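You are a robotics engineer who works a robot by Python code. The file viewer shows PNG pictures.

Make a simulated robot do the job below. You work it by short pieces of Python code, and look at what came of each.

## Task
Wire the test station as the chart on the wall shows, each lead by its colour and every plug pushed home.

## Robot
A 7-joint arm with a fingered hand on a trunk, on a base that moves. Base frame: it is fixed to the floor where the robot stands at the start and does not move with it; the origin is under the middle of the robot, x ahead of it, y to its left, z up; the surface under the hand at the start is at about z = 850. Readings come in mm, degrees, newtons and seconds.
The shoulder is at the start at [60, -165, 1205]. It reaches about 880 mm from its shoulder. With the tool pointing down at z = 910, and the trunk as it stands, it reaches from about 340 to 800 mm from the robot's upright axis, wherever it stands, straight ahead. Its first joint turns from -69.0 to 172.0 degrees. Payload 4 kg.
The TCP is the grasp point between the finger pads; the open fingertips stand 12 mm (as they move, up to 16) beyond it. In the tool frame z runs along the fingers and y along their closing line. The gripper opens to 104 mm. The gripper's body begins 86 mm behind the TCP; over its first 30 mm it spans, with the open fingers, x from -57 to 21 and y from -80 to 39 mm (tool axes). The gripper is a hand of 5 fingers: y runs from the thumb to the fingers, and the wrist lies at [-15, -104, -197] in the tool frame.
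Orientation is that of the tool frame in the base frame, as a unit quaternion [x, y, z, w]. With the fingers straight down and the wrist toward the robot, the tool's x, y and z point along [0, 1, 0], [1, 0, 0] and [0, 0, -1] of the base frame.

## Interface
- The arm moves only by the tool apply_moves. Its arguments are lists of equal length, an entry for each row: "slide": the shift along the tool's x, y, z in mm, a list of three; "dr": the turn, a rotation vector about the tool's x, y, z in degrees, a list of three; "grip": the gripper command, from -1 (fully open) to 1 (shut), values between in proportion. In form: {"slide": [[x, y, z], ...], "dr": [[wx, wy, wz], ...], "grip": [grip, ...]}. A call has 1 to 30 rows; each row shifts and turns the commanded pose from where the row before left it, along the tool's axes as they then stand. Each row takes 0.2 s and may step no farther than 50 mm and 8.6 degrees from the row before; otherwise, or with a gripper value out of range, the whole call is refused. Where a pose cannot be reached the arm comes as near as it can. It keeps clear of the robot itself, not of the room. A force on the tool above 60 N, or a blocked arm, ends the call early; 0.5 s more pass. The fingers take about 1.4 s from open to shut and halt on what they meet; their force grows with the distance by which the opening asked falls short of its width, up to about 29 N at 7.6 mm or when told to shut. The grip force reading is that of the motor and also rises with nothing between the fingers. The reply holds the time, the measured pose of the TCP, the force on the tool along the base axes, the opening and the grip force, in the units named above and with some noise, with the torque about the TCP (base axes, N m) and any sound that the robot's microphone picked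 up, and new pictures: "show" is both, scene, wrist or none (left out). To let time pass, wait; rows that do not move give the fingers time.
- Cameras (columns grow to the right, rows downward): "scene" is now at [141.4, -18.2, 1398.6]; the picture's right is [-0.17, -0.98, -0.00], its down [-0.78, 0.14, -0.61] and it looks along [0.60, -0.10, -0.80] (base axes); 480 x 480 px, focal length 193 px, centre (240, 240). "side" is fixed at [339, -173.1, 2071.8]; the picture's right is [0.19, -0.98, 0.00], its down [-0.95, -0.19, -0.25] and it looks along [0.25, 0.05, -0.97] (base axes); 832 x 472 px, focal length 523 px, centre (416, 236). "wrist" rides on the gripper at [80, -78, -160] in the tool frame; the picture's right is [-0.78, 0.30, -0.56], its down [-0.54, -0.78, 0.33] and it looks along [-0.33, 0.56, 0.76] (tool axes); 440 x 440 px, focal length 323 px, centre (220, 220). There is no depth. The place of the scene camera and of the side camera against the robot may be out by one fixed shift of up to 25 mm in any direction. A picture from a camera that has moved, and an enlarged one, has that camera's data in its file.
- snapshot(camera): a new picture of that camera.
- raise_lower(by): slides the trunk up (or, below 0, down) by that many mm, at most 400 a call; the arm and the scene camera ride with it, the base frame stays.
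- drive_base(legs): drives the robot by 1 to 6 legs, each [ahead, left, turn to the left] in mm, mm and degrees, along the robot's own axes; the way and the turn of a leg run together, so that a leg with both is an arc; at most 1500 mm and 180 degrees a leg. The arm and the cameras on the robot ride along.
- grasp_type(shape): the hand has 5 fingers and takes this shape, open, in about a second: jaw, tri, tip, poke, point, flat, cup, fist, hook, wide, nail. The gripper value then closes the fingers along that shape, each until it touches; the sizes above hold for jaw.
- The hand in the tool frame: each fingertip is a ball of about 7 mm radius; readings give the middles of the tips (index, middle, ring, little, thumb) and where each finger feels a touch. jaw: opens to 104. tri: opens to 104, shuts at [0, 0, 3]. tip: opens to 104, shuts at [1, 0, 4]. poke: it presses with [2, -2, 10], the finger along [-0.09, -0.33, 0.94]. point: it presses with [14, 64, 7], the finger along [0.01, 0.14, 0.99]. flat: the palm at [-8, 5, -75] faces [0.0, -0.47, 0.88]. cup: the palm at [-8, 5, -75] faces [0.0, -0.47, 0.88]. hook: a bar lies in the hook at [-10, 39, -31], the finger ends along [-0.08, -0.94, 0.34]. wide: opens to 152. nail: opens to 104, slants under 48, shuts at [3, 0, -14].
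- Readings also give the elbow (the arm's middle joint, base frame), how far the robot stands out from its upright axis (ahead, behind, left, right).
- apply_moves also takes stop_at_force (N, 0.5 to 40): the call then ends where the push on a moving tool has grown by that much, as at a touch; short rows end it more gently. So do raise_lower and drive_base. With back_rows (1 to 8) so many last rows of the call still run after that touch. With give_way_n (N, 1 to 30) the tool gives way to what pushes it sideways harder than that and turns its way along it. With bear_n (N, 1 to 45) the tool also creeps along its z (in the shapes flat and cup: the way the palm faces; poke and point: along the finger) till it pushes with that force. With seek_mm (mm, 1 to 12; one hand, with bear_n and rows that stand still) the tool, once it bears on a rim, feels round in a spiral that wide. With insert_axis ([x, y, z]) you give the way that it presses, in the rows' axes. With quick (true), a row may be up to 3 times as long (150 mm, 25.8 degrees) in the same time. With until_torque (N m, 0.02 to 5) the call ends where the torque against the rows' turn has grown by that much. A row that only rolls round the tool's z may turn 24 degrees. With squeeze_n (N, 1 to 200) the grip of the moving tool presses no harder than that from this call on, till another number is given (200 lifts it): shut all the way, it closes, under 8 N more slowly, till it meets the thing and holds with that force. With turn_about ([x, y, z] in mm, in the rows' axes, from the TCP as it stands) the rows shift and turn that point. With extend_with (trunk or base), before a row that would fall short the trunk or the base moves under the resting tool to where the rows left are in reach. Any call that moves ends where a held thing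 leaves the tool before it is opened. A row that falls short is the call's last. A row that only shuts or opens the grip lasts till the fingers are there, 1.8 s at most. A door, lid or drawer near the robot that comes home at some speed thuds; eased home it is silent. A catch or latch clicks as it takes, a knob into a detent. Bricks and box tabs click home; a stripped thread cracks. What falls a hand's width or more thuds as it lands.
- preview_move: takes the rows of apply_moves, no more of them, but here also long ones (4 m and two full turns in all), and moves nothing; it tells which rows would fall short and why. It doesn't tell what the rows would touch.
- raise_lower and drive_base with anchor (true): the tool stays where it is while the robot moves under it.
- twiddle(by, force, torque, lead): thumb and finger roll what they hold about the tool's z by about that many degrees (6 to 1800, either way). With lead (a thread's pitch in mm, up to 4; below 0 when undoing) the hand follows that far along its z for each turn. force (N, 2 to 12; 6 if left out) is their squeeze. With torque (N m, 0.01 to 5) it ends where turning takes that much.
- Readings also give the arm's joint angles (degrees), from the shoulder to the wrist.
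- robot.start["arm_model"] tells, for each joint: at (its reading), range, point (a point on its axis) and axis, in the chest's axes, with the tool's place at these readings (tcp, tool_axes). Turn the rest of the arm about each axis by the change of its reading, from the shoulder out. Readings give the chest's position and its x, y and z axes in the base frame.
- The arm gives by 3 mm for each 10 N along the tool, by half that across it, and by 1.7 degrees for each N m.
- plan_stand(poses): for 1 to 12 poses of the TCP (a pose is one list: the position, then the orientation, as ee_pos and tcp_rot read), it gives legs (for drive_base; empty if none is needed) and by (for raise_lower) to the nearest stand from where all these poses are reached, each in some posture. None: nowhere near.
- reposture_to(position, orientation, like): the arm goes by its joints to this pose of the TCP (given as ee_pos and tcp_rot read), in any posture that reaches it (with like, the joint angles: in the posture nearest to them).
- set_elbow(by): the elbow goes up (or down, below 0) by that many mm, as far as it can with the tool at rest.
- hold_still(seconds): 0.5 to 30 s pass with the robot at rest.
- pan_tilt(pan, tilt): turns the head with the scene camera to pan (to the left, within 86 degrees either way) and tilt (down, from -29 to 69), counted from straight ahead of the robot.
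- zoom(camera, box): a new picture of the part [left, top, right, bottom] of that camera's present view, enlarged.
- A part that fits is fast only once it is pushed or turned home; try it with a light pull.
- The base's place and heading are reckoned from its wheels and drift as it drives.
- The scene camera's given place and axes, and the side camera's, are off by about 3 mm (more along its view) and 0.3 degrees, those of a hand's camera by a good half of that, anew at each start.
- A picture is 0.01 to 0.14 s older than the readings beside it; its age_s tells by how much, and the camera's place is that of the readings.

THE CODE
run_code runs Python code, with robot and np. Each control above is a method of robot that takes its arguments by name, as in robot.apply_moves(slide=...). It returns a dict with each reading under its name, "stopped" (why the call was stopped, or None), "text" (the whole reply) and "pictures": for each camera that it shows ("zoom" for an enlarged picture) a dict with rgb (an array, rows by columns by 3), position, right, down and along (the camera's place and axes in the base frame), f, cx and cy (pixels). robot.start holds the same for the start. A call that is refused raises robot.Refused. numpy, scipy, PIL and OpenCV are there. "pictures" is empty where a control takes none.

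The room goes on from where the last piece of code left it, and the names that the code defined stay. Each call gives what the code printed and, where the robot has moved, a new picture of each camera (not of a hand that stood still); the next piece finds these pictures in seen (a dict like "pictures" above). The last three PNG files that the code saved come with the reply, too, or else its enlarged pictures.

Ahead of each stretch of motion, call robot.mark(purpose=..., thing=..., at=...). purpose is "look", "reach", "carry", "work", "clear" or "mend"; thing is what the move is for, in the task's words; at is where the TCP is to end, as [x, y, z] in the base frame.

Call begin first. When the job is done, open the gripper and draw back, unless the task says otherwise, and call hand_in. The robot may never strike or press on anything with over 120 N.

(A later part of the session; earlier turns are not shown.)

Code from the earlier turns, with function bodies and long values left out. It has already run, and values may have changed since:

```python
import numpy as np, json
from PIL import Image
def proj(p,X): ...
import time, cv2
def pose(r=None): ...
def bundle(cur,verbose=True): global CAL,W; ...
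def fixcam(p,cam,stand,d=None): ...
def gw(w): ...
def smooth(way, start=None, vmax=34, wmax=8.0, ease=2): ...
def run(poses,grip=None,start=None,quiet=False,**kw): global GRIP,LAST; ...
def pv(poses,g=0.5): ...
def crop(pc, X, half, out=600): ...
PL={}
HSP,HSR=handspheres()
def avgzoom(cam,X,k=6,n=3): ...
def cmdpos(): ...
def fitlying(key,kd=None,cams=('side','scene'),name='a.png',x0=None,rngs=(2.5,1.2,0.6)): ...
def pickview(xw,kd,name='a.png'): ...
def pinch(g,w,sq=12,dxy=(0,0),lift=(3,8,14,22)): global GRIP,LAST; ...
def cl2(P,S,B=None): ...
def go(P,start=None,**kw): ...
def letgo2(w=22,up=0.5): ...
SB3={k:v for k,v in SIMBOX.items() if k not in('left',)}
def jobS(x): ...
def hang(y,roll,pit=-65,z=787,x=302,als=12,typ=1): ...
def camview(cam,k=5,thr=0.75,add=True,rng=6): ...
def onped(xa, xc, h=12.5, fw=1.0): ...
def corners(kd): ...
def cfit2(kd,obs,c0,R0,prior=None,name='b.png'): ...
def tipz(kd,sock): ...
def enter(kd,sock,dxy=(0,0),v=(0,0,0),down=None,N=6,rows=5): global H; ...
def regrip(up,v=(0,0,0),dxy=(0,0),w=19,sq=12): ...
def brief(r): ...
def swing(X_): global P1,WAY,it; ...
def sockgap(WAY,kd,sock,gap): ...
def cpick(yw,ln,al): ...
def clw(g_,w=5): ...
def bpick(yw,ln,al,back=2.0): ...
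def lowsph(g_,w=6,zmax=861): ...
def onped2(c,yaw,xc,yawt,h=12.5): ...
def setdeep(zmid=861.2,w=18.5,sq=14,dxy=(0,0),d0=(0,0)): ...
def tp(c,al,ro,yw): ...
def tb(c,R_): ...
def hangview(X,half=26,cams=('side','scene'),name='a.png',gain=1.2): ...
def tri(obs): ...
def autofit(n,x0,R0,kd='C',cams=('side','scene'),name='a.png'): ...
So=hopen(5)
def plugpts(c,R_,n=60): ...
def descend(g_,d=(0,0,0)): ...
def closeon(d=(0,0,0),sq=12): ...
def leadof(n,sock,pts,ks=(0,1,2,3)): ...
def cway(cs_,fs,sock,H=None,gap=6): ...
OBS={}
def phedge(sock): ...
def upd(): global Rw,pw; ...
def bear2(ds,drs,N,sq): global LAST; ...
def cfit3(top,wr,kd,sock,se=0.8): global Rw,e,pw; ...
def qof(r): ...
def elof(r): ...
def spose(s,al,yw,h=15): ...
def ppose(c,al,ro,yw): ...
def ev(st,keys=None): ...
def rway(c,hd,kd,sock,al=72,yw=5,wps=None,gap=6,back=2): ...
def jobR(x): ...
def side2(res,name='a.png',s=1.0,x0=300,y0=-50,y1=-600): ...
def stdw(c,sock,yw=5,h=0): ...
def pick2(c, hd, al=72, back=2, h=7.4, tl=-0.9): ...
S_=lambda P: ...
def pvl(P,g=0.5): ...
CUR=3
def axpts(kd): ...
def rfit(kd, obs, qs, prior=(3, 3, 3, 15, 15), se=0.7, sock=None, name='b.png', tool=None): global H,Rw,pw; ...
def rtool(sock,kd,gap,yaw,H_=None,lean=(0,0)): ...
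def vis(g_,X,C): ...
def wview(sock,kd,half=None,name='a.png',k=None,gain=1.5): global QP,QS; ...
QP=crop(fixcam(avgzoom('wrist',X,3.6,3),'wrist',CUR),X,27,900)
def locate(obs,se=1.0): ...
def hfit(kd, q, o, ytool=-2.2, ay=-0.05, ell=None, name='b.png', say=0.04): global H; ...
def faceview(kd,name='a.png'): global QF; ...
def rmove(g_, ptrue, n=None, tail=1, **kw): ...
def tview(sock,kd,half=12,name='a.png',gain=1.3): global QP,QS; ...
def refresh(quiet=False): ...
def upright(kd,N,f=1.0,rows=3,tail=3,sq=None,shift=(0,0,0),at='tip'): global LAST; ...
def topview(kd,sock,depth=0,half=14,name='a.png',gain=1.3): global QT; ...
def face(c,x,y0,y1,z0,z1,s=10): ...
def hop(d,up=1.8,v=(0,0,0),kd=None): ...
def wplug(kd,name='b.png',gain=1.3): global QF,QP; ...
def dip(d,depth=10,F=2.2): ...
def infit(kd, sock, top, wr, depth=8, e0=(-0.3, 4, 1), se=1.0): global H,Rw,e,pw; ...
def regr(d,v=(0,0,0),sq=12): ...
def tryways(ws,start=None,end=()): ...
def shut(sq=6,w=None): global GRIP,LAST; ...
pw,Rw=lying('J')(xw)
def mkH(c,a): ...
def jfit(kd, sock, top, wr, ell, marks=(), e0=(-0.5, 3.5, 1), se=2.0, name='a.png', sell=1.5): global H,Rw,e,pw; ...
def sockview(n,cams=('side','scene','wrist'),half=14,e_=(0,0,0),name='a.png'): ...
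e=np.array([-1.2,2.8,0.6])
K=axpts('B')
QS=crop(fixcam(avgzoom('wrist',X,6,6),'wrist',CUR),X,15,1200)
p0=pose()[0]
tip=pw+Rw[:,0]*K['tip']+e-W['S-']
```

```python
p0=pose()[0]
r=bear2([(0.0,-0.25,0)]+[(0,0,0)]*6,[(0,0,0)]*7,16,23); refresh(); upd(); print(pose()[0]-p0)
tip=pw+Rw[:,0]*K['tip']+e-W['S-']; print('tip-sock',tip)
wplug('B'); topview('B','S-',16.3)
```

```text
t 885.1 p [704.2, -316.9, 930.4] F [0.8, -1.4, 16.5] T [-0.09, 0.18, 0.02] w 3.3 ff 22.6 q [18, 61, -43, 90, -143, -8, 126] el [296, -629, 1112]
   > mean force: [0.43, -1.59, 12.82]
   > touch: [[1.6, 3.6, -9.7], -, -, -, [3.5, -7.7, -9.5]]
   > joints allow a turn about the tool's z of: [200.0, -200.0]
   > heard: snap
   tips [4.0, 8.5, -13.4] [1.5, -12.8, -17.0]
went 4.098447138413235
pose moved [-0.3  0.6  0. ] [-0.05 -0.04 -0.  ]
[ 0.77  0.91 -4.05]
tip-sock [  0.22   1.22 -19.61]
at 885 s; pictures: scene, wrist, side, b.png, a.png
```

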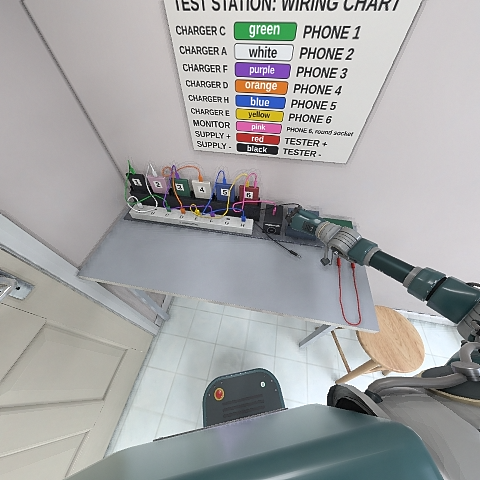

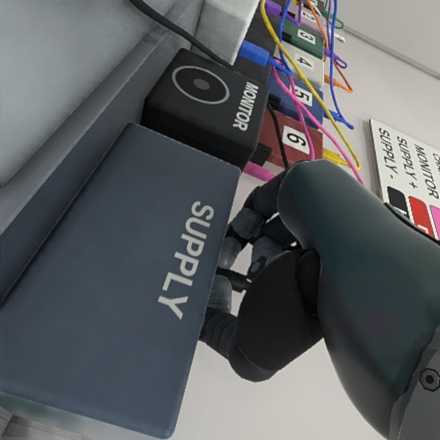

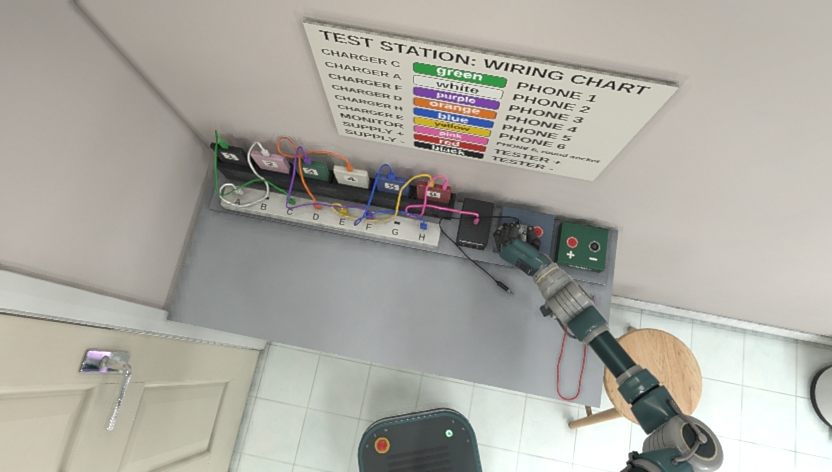

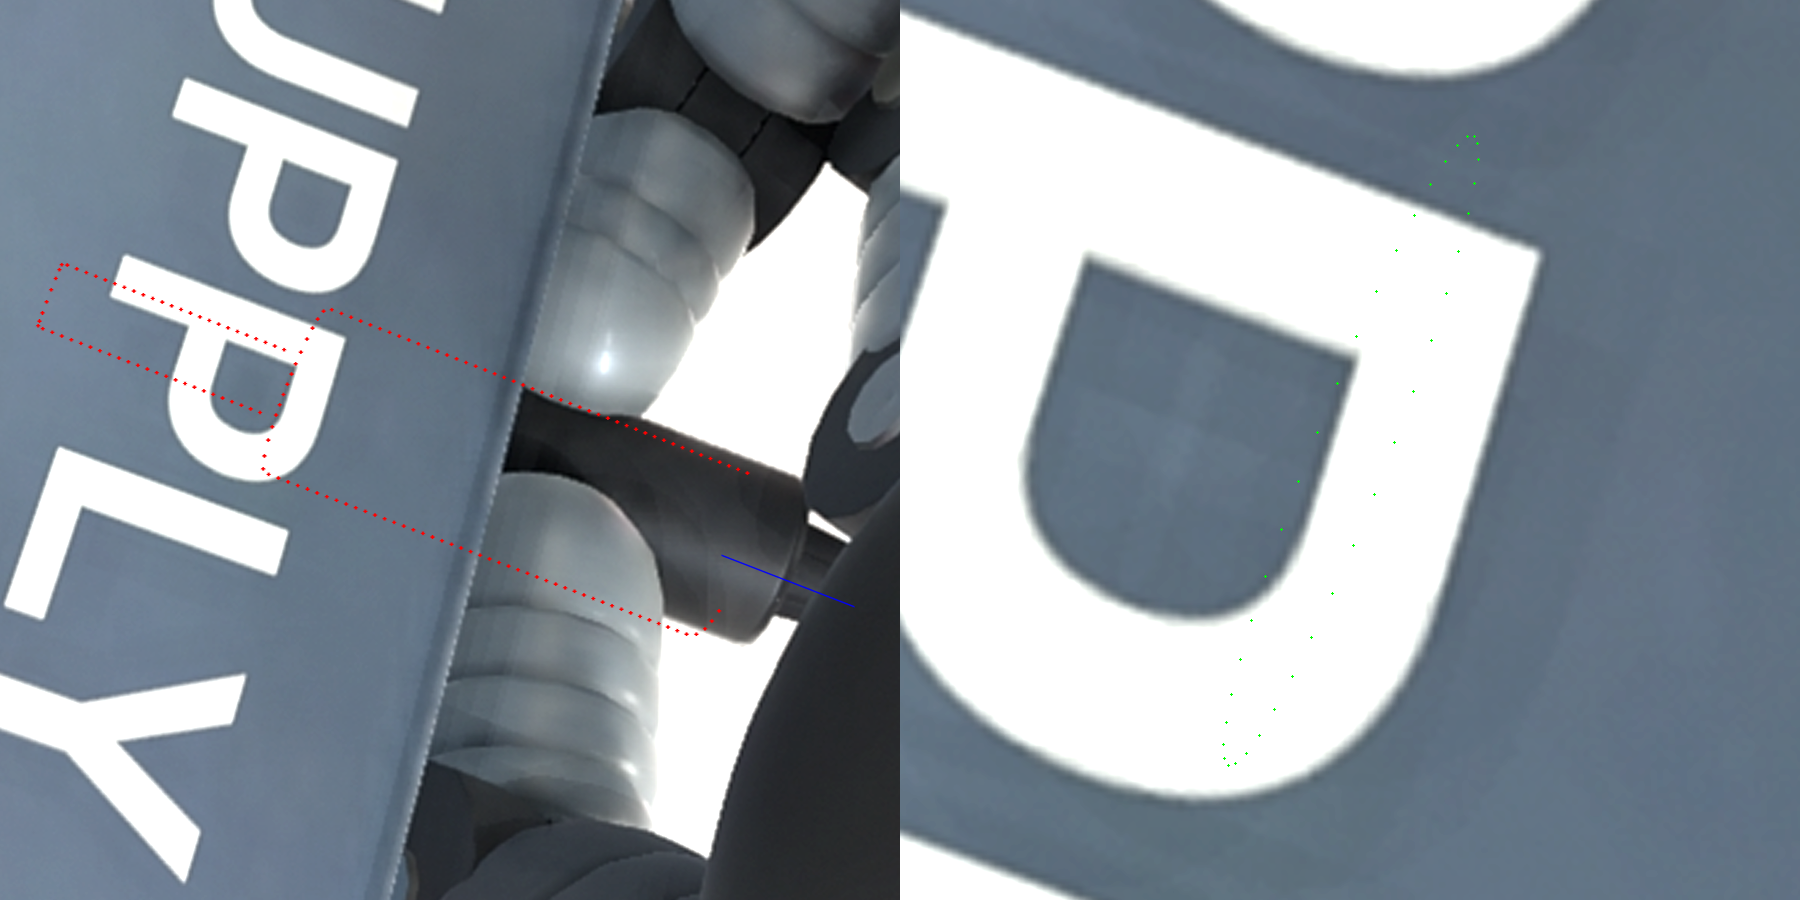

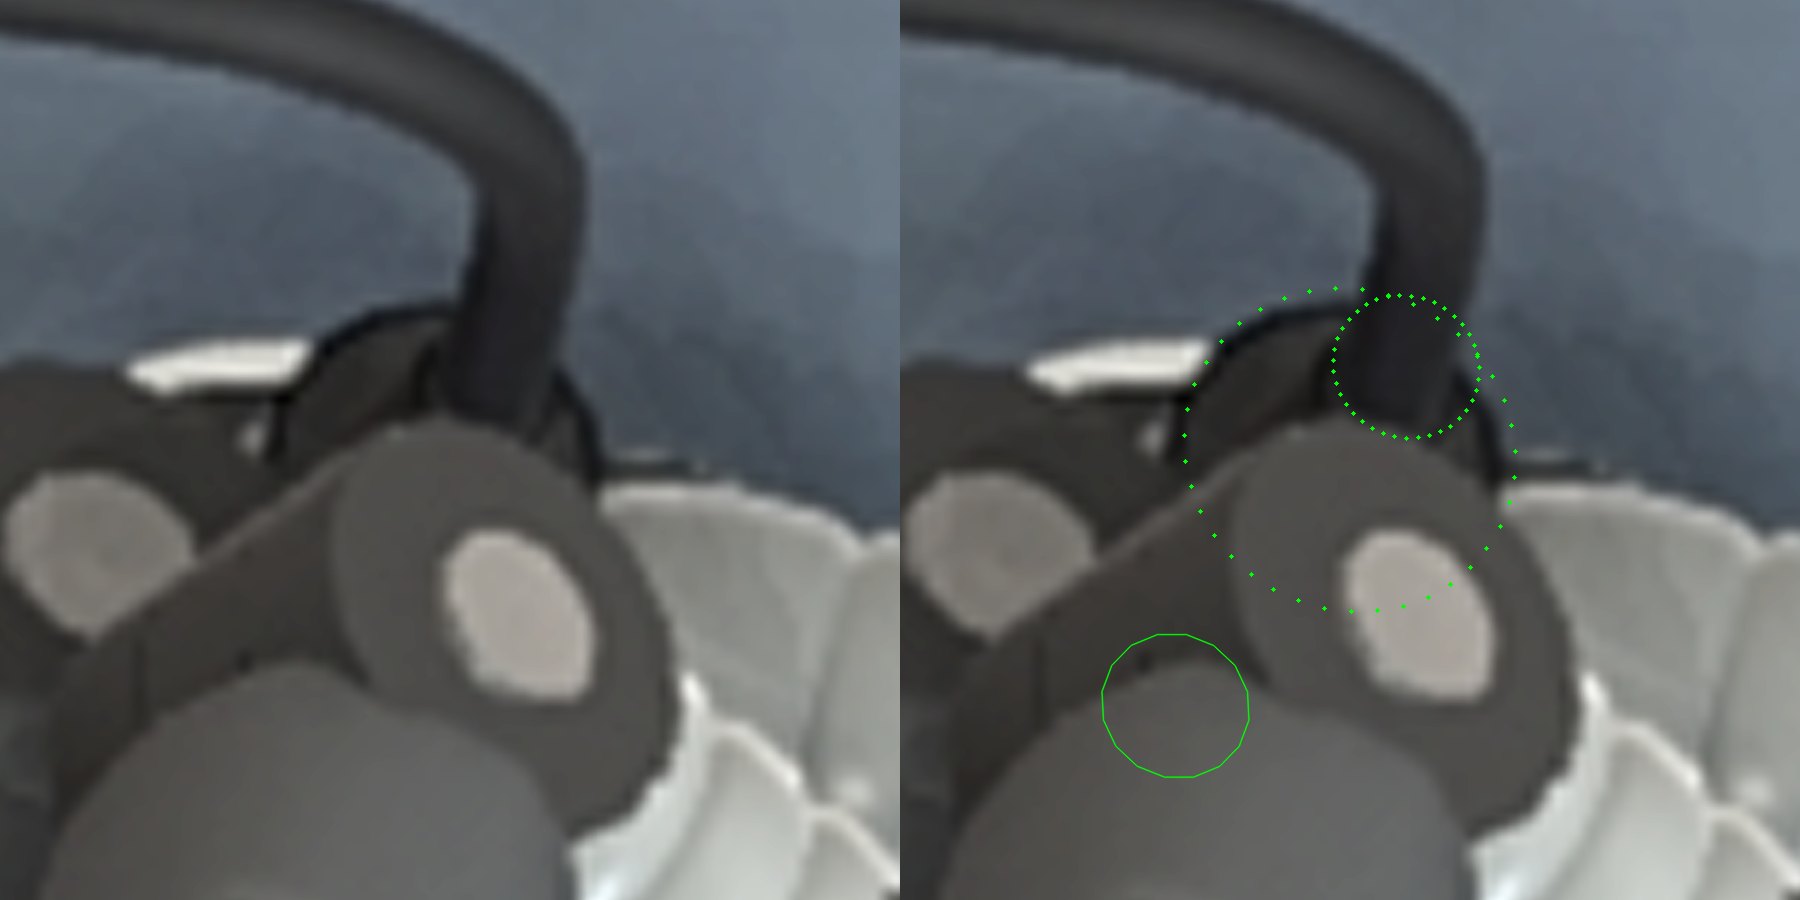

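```python
robot.mark(purpose='clear',thing='black plug in SUPPLY -',at=[665,-322,950])
r=letgo2(21,up=2.0); refresh()
p,R=pose(); xw=PL['red1'].copy(); g=pick2(xw-[-0.5,3.0,0],xw[2],72,4); print(g[0])
OBS['blk']=np.array([[692,-318,z] for z in range(921,996,5)]+[[690,-318+y,995-y*0.25] for y in range(0,90,5)])
ws=[[(p-R[:,2]*42+[0,0,4],R),ppose((620,-345,985),26,-100,6),ppose((590,-395,990),42,-145,3),ppose((565,-460,945),60,-215,0),(g[0]+[0,0,42],g[1]),(g[0]+[0,0,26],g[1])],
    [(p-R[:,2]*42+[0,0,4],R),ppose((620,-335,990),26,-96,10),ppose((590,-385,1000),42,-135,5),ppose((565,-460,950),60,-210,0),(g[0]+[0,0,42],g[1]),(g[0]+[0,0,26],g[1])]]
tryways(ws)
```

```text
unloaded [-1.1, -1.2, 4.2]
t 888.3 p [703.6, -317.1, 932.4] F [0.5, -0.4, -1.2] T [-0.01, 0.0, 0.03] w 21.7 ff 0.1 q [18, 62, -42, 92, -142, -7, 126] el [296, -631, 1113]
   > mean force: [-0.59, -0.25, 0.19]
   > joints allow a turn about the tool's z of: [190.0, -200.0]
   tips [3.2, 17.4, -13.8] [1.5, -19.5, -15.0]
pose moved [2.2 0.3 0.3] [-0.1  -0.02 -0.01]
[ 556.33 -485.91  843.14]
0 28 {} every row is in reach
1 28 {} every row is in reach
at 888 s; pictures: scene, wrist, side
```

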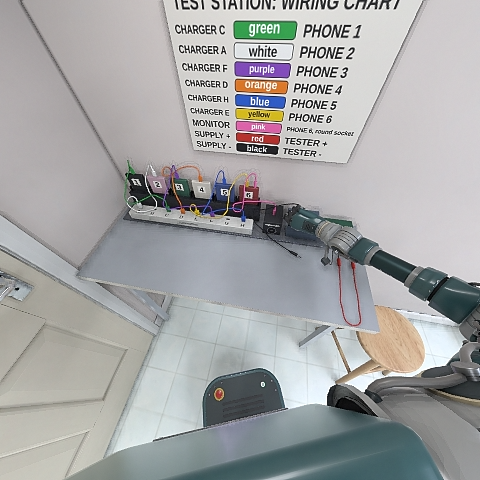

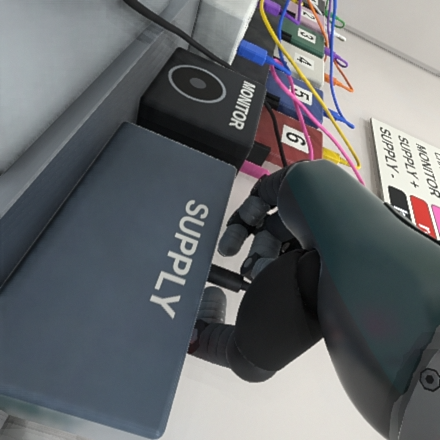

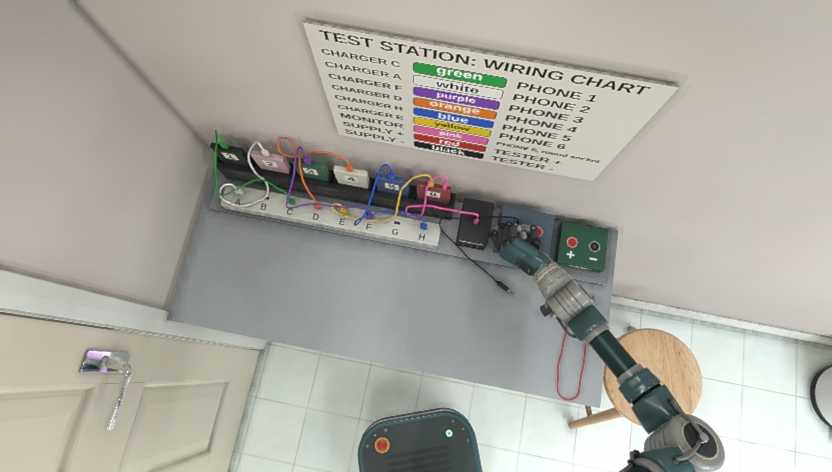

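```python
g=pick2(xw-[-0.5,3.0,0],xw[2],72,5); ws[1][-2]=(g[0]+[0,0,42],g[1]); ws[1][-1]=(g[0]+[0,0,26],g[1])
P=smooth(ws[1]); 
robot.mark(purpose='reach',thing='red lead, first plug',at=g[0].round().tolist())
r=go(P+[P[-1]],grip=gw(21))
refresh(); xw2=fitlying('red1','B',cams=('wrist',),x0=xw-[-0.5,3,0],name='b.png'); pickview(xw2,'B')
```

```text
t 895.1 p [553.3, -485.8, 866.5] F [0.1, -1.2, -0.1] T [0.02, 0.0, -0.01] w 21.2 ff 0.0 q [81, 66, -120, 109, -133, 90, -3] el [374, -615, 1239]
   > joints allow a turn about the tool's z of: [210.0, -40.0]
   tips [3.2, 17.4, -13.8] [3.3, -18.3, -14.2]
   err [-2.04  0.08 -2.64] [ 0.31  0.26 -0.12]
pose moved [-0.2  0.1  0.4] [-0.    0.14  0.03]
red1 [ 558.7  -483.47   -2.21] was [ 558.38 -484.56   -2.01] fit 0.76
at 895 s; pictures: scene, wrist, side, b.png, a.png
```

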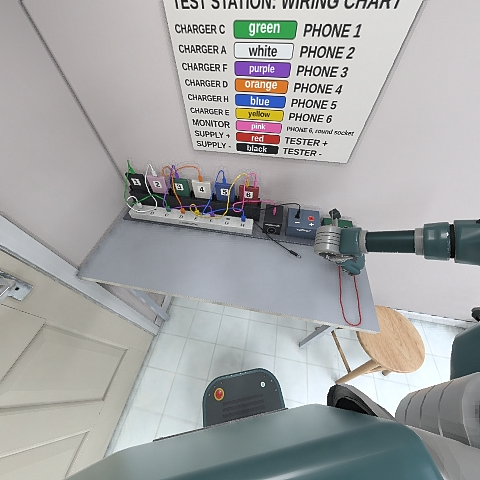

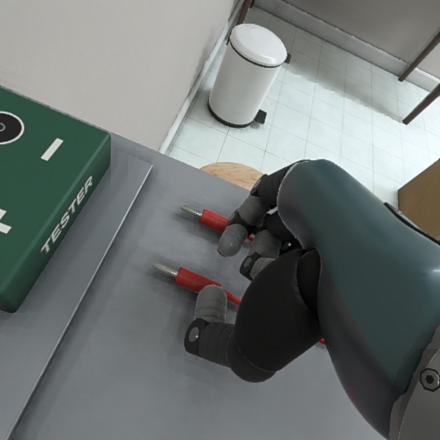

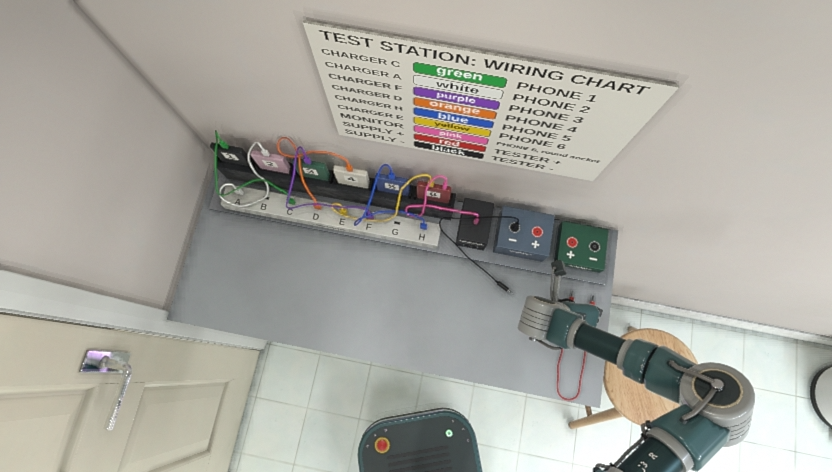

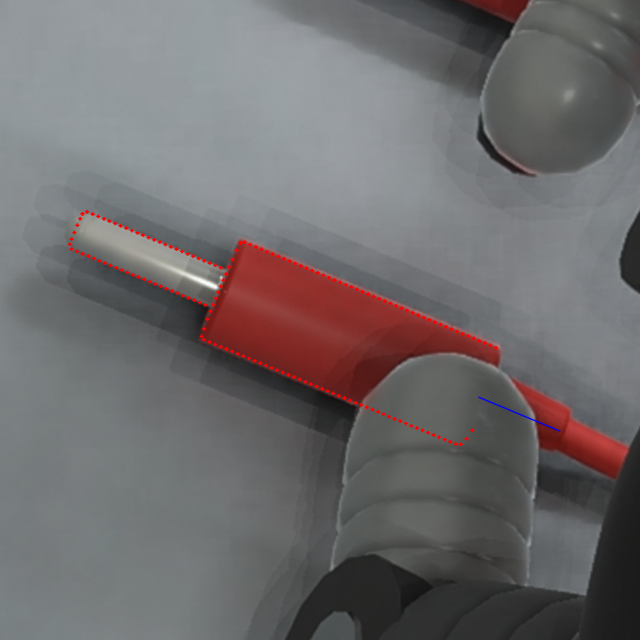

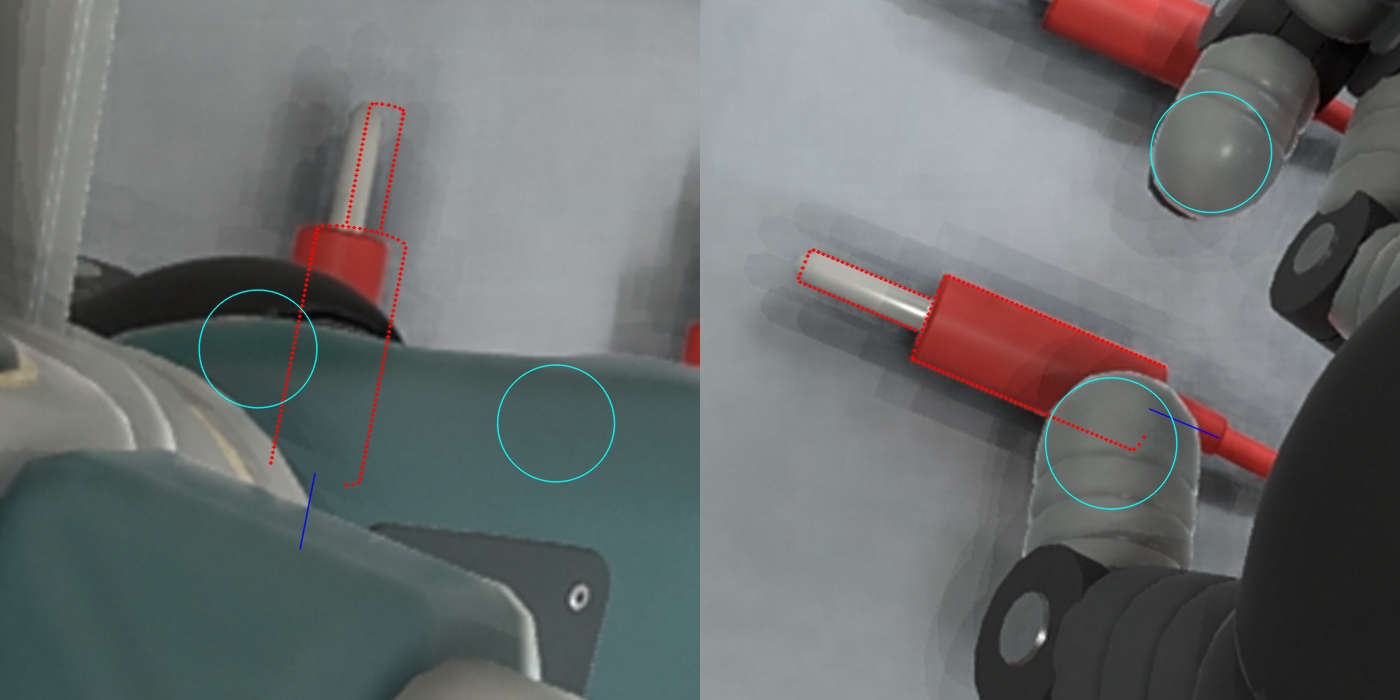

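```python
xw=xw2; g=pick2(xw,xw[2],72,4.5)
robot.mark(purpose='reach',thing='red lead, first plug',at=g[0].round().tolist())
p,R=pinch(g,21,sq=6,lift=None); pc=cmdpos()
robot.mark(purpose='carry',thing='red lead, first plug to SUPPLY +',at=[704,-370,955])
r=run([(pc+[0,0,h],R) for h in (0,3,9,17,25)],start=(pc,R),squeeze_n=10)
refresh(); H=mkH((4.6,-2.5,-10.6),(0.95,-0.05,0.3)); upd(); wplug('B')
```

```text
t 897.3 p [555.8, -485.4, 843.2] F [-0.1, 0.9, 0.8] T [-0.03, 0.0, 0.01] w 21.2 ff 0.0 q [80, 63, -123, 106, -134, 87, -1] el [382, -599, 1230]
   > joints allow a turn about the tool's z of: [200.0, -40.0]
   > stopped in row 8: the force on the tool changed by as much as was asked; the commanded pose now lies on the row's line, as far along as the tool got
   tips [3.2, 17.4, -13.8] [3.3, -18.3, -14.2]
   err [-0.35 -0.61  2.56] [-0.15 -0.2   0.01]
t 898.6 p [556.3, -485.1, 843.0] F [1.3, 0.1, 2.5] T [0.04, 0.0, -0.02] w 7.5 ff 5.6 q [80, 63, -123, 106, -134, 87, -1] el [382, -599, 1230]
   > mean force: [0.18, 0.5, 2.83]
   > touch: [[3.5, 4.5, -13.2], -, -, -, [0.4, -10.9, -9.8]]
   > joints allow a turn about the tool's z of: [200.0, -40.0]
   tips [2.2, 9.4, -13.6] [3.6, -13.4, -16.1]
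t 900.2 p [555.1, -486.7, 867.3] F [0.4, 0.3, 0.0] T [0.01, -0.04, 0.04] w 5.2 ff 4.2 q [82, 66, -122, 109, -133, 90, -3] el [376, -608, 1238]
   > touch: [[3.4, 2.1, -12.0], -, -, -, [2.9, -7.3, -12.8]]
   > joints allow a turn about the tool's z of: [210.0, -40.0]
   tips [4.3, 7.9, -12.8] [1.9, -12.4, -15.6]
   err [-1.   -1.58  0.35] [0. 0. 0.]
pose moved [0.3 3.2 0.4] [0.02 0.08 0.02]
at 900 s; pictures: scene, wrist, side, b.png
```

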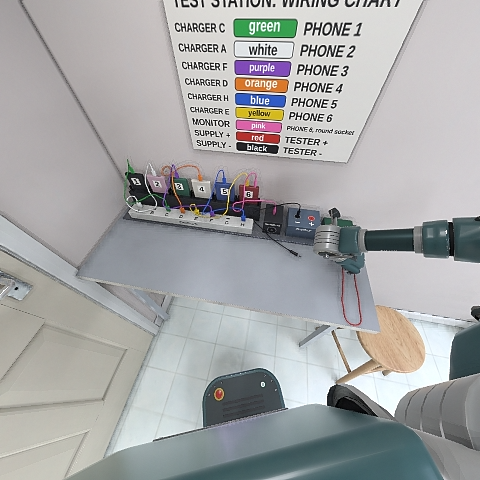

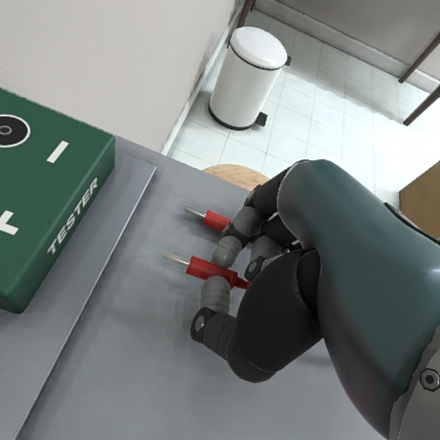

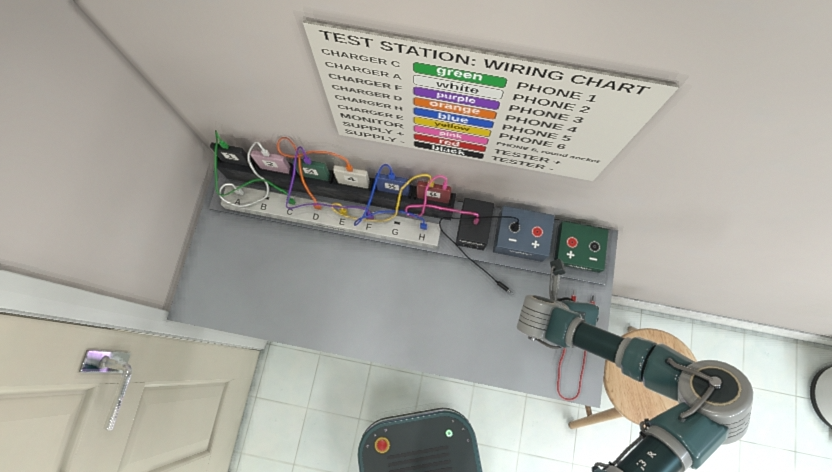

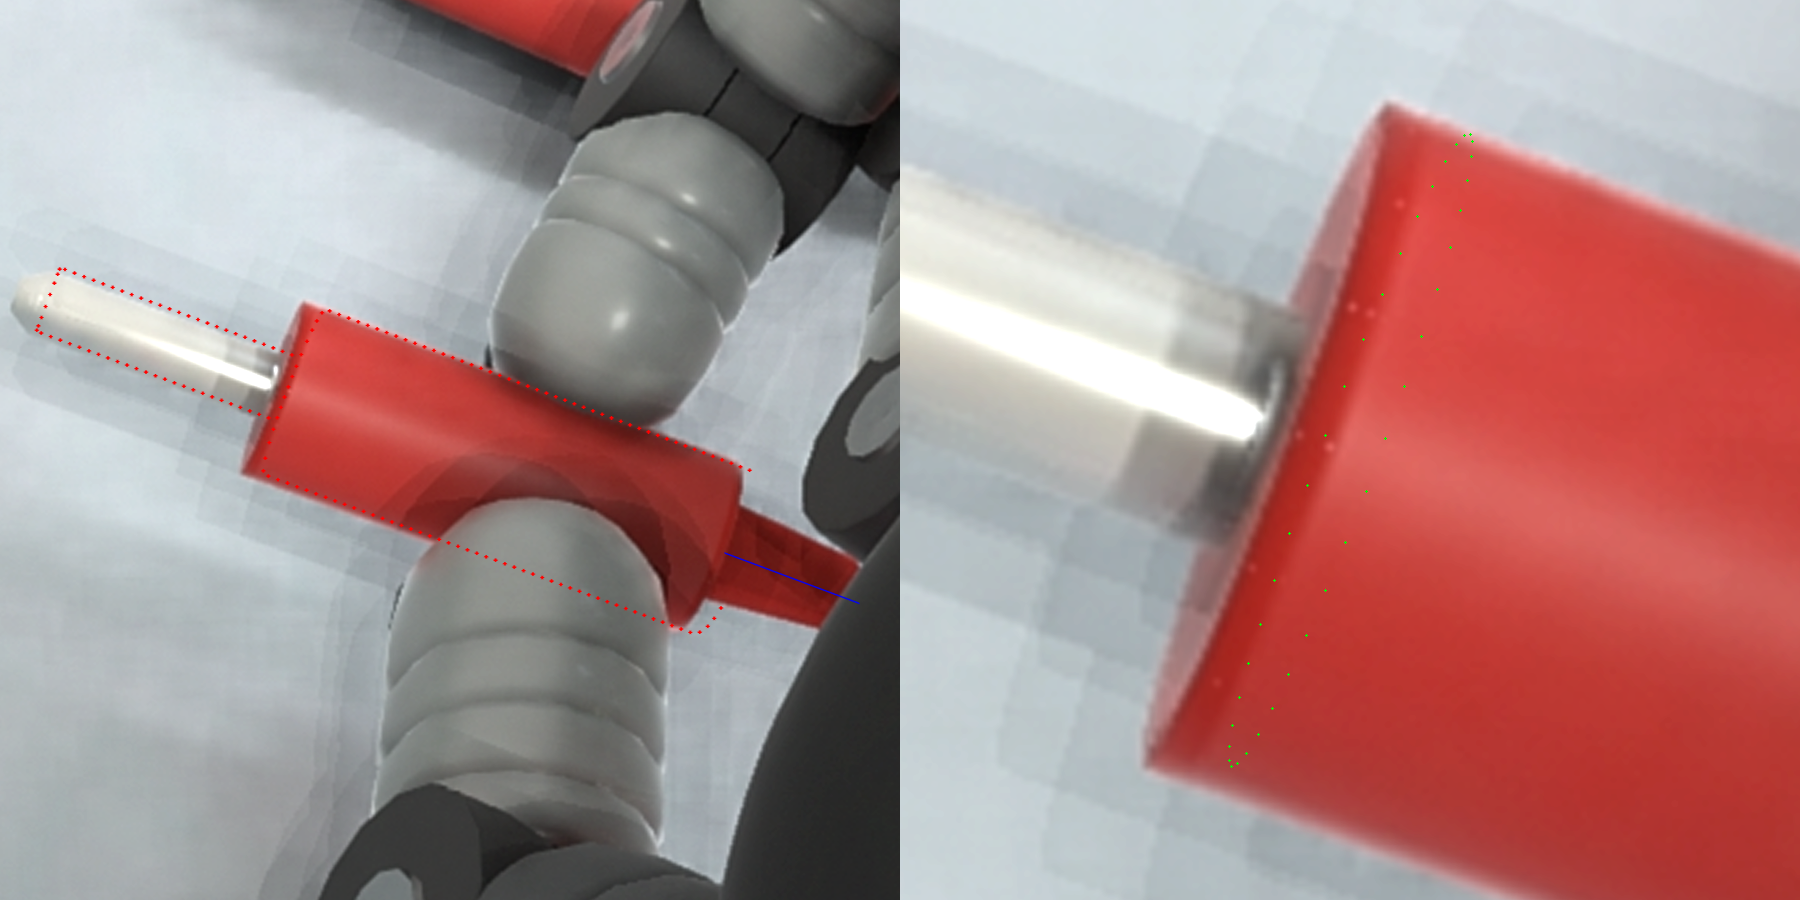

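```python
hfit('B',QP,dict(tip=(12,298),front=(273,388),rear=(708,548)),ytool=-2.4,ell=4.8,say=0.1)
e=np.array([-0.3,3.4,0.6])
for yw in (6,12):
    gE=rtool('S+','B',4.5,yw); gE=(gE[0]-e,gE[1])
    way=[tp((560,-470,912),58,135,0),tp((590,-435,960),43,180,yw*.3),tp((645,-392,982),28,228,yw*.7),(gE[0]+[-12,-2,14],gE[1]),gE]
    P=smooth(way,vmax=26); print(len(P),cl2(P[2:],HSP,SB3),cl2([rtool('S+','B',-19,yw)],So,SB3),pv(P+[(gE[0]-[0,0,24],gE[1])],1))
```

```text
H [  5.7   -2.73 -10.16] [ 0.95 -0.06  0.31] face angle 4.2 res [ 0.4 -0.4  0.1  1.  -0.4 -0.7 -0.8 -0.1 -0.4]
27 {'blk': (13.0, 24, [3, 31, -16])} {'sup': (5.7, 0, [2, -32, -16]), 'blk': (5.8, 0, [3, 36, -16])} every row is in reach
26 {} {'sup': (5.7, 0, [2, -32, -16]), 'blk': (9.0, 0, [3, 36, -16])} every row is in reach
at 900 s; pictures: scene, wrist, side, b.png
```

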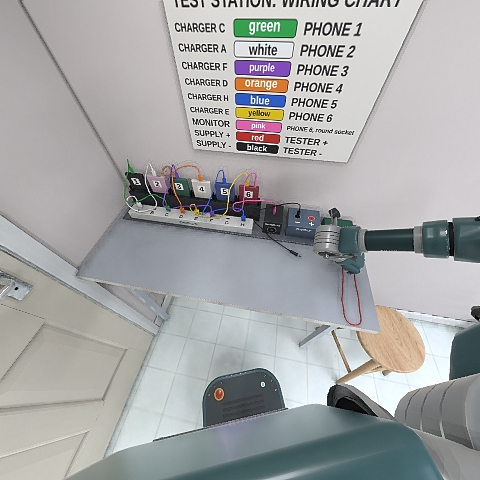

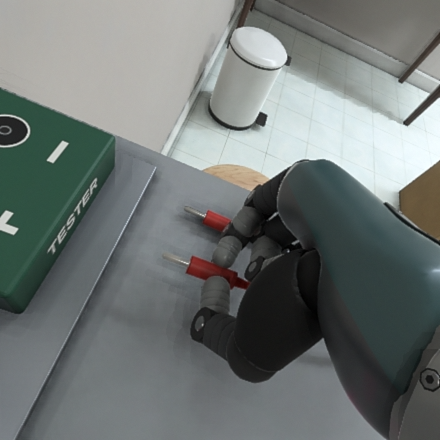

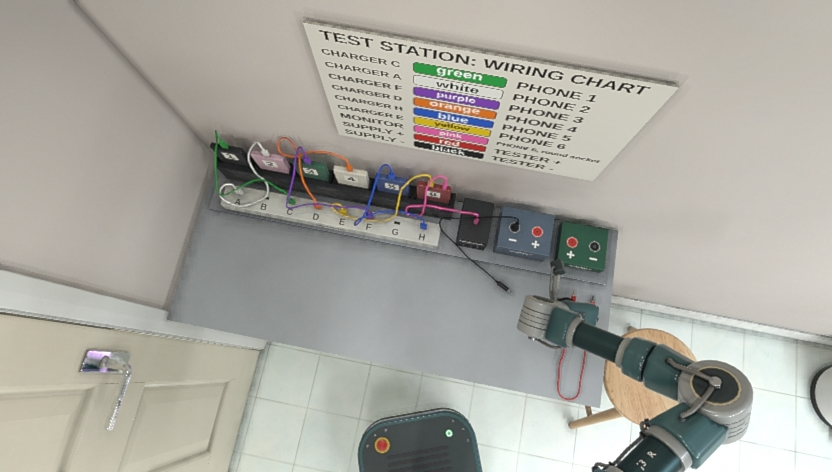

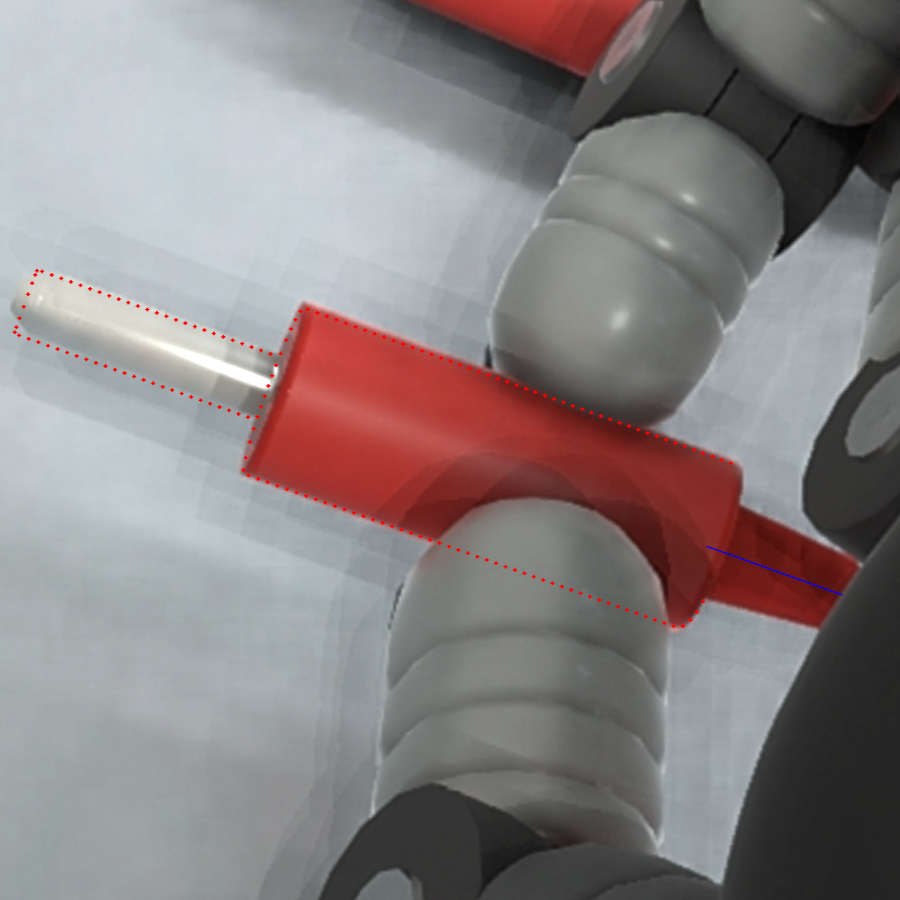

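```python
yw=17; gE=rtool('S+','B',4.5,yw); gE=(gE[0]-e,gE[1])
way=[tp((560,-470,912),58,135,0),tp((590,-435,960),43,180,yw*.3),tp((645,-395,982),28,228,yw*.7),(gE[0]+[-12,-3,14],gE[1]),gE]
P=smooth(way,vmax=26); print(len(P),cl2(P[2:],HSP,SB3),cl2([rtool('S+','B',-19,yw)],So,SB3),pv(P+[(gE[0]-[0,0,24],gE[1])],1))
robot.mark(purpose='carry',thing='red lead, first plug to SUPPLY +',at=gE[0].round().tolist())
r=go(P+[P[-1]])
def socklook(sock,name='c.png'):
    global QS
    X=W[sock]-e+[0,0,2]; QS=crop(fixcam(avgzoom('wrist',X,6,6),'wrist',CUR),X,15,1000); im=cv2.convertScaleAbs(QS['rgb'],alpha=1.4); t=np.linspace(0,2*np.pi,13)
    for u in proj(QS,W[sock]-e+np.c_[np.cos(t),np.sin(t),0*t]*12.3): cv2.circle(im,tuple(map(int,u)),2,(0,255,0),-1)
    Image.fromarray(im).save(name); print('cam',QS['position'].round(),'socket at',proj(QS,W[sock]-e).round())
refresh(); upd(); wplug('B'); K=axpts('B'); tip=pw+Rw[:,0]*K['tip']+e-W['S+']; print(tip); topview('B','S+',-tip[2]); socklook('S+')
```

```text
26 {} {'sup': (5.7, 0, [2, -32, -16]), 'blk': (11.9, 0, [3, 36, -16])} every row is in reach
t 905.7 p [703.0, -366.8, 956.5] F [-0.9, 0.0, -0.4] T [-0.01, -0.04, -0.01] w 4.7 ff 4.7 q [37, 74, -66, 85, 19, 27, -26] el [308, -658, 1188]
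   > touch: [[2.7, 3.8, -12.4], -, -, -, [2.4, -6.7, -14.0]]
   > joints allow a turn about the tool's z of: [360.0, -160.0]
   tips [4.1, 8.5, -13.1] [1.9, -12.4, -15.6]
   err [-0.01  0.44 -0.51] [-0.07  0.1  -0.07]
pose moved [ 2.  -0.2  0.6] [-0.07  0.02  0.02]
[1.91 0.2  4.67]
cam [ 555. -496.  928.] socket at [437. 477.]
at 906 s; pictures: scene, wrist, side, b.png, a.png, c.png
```

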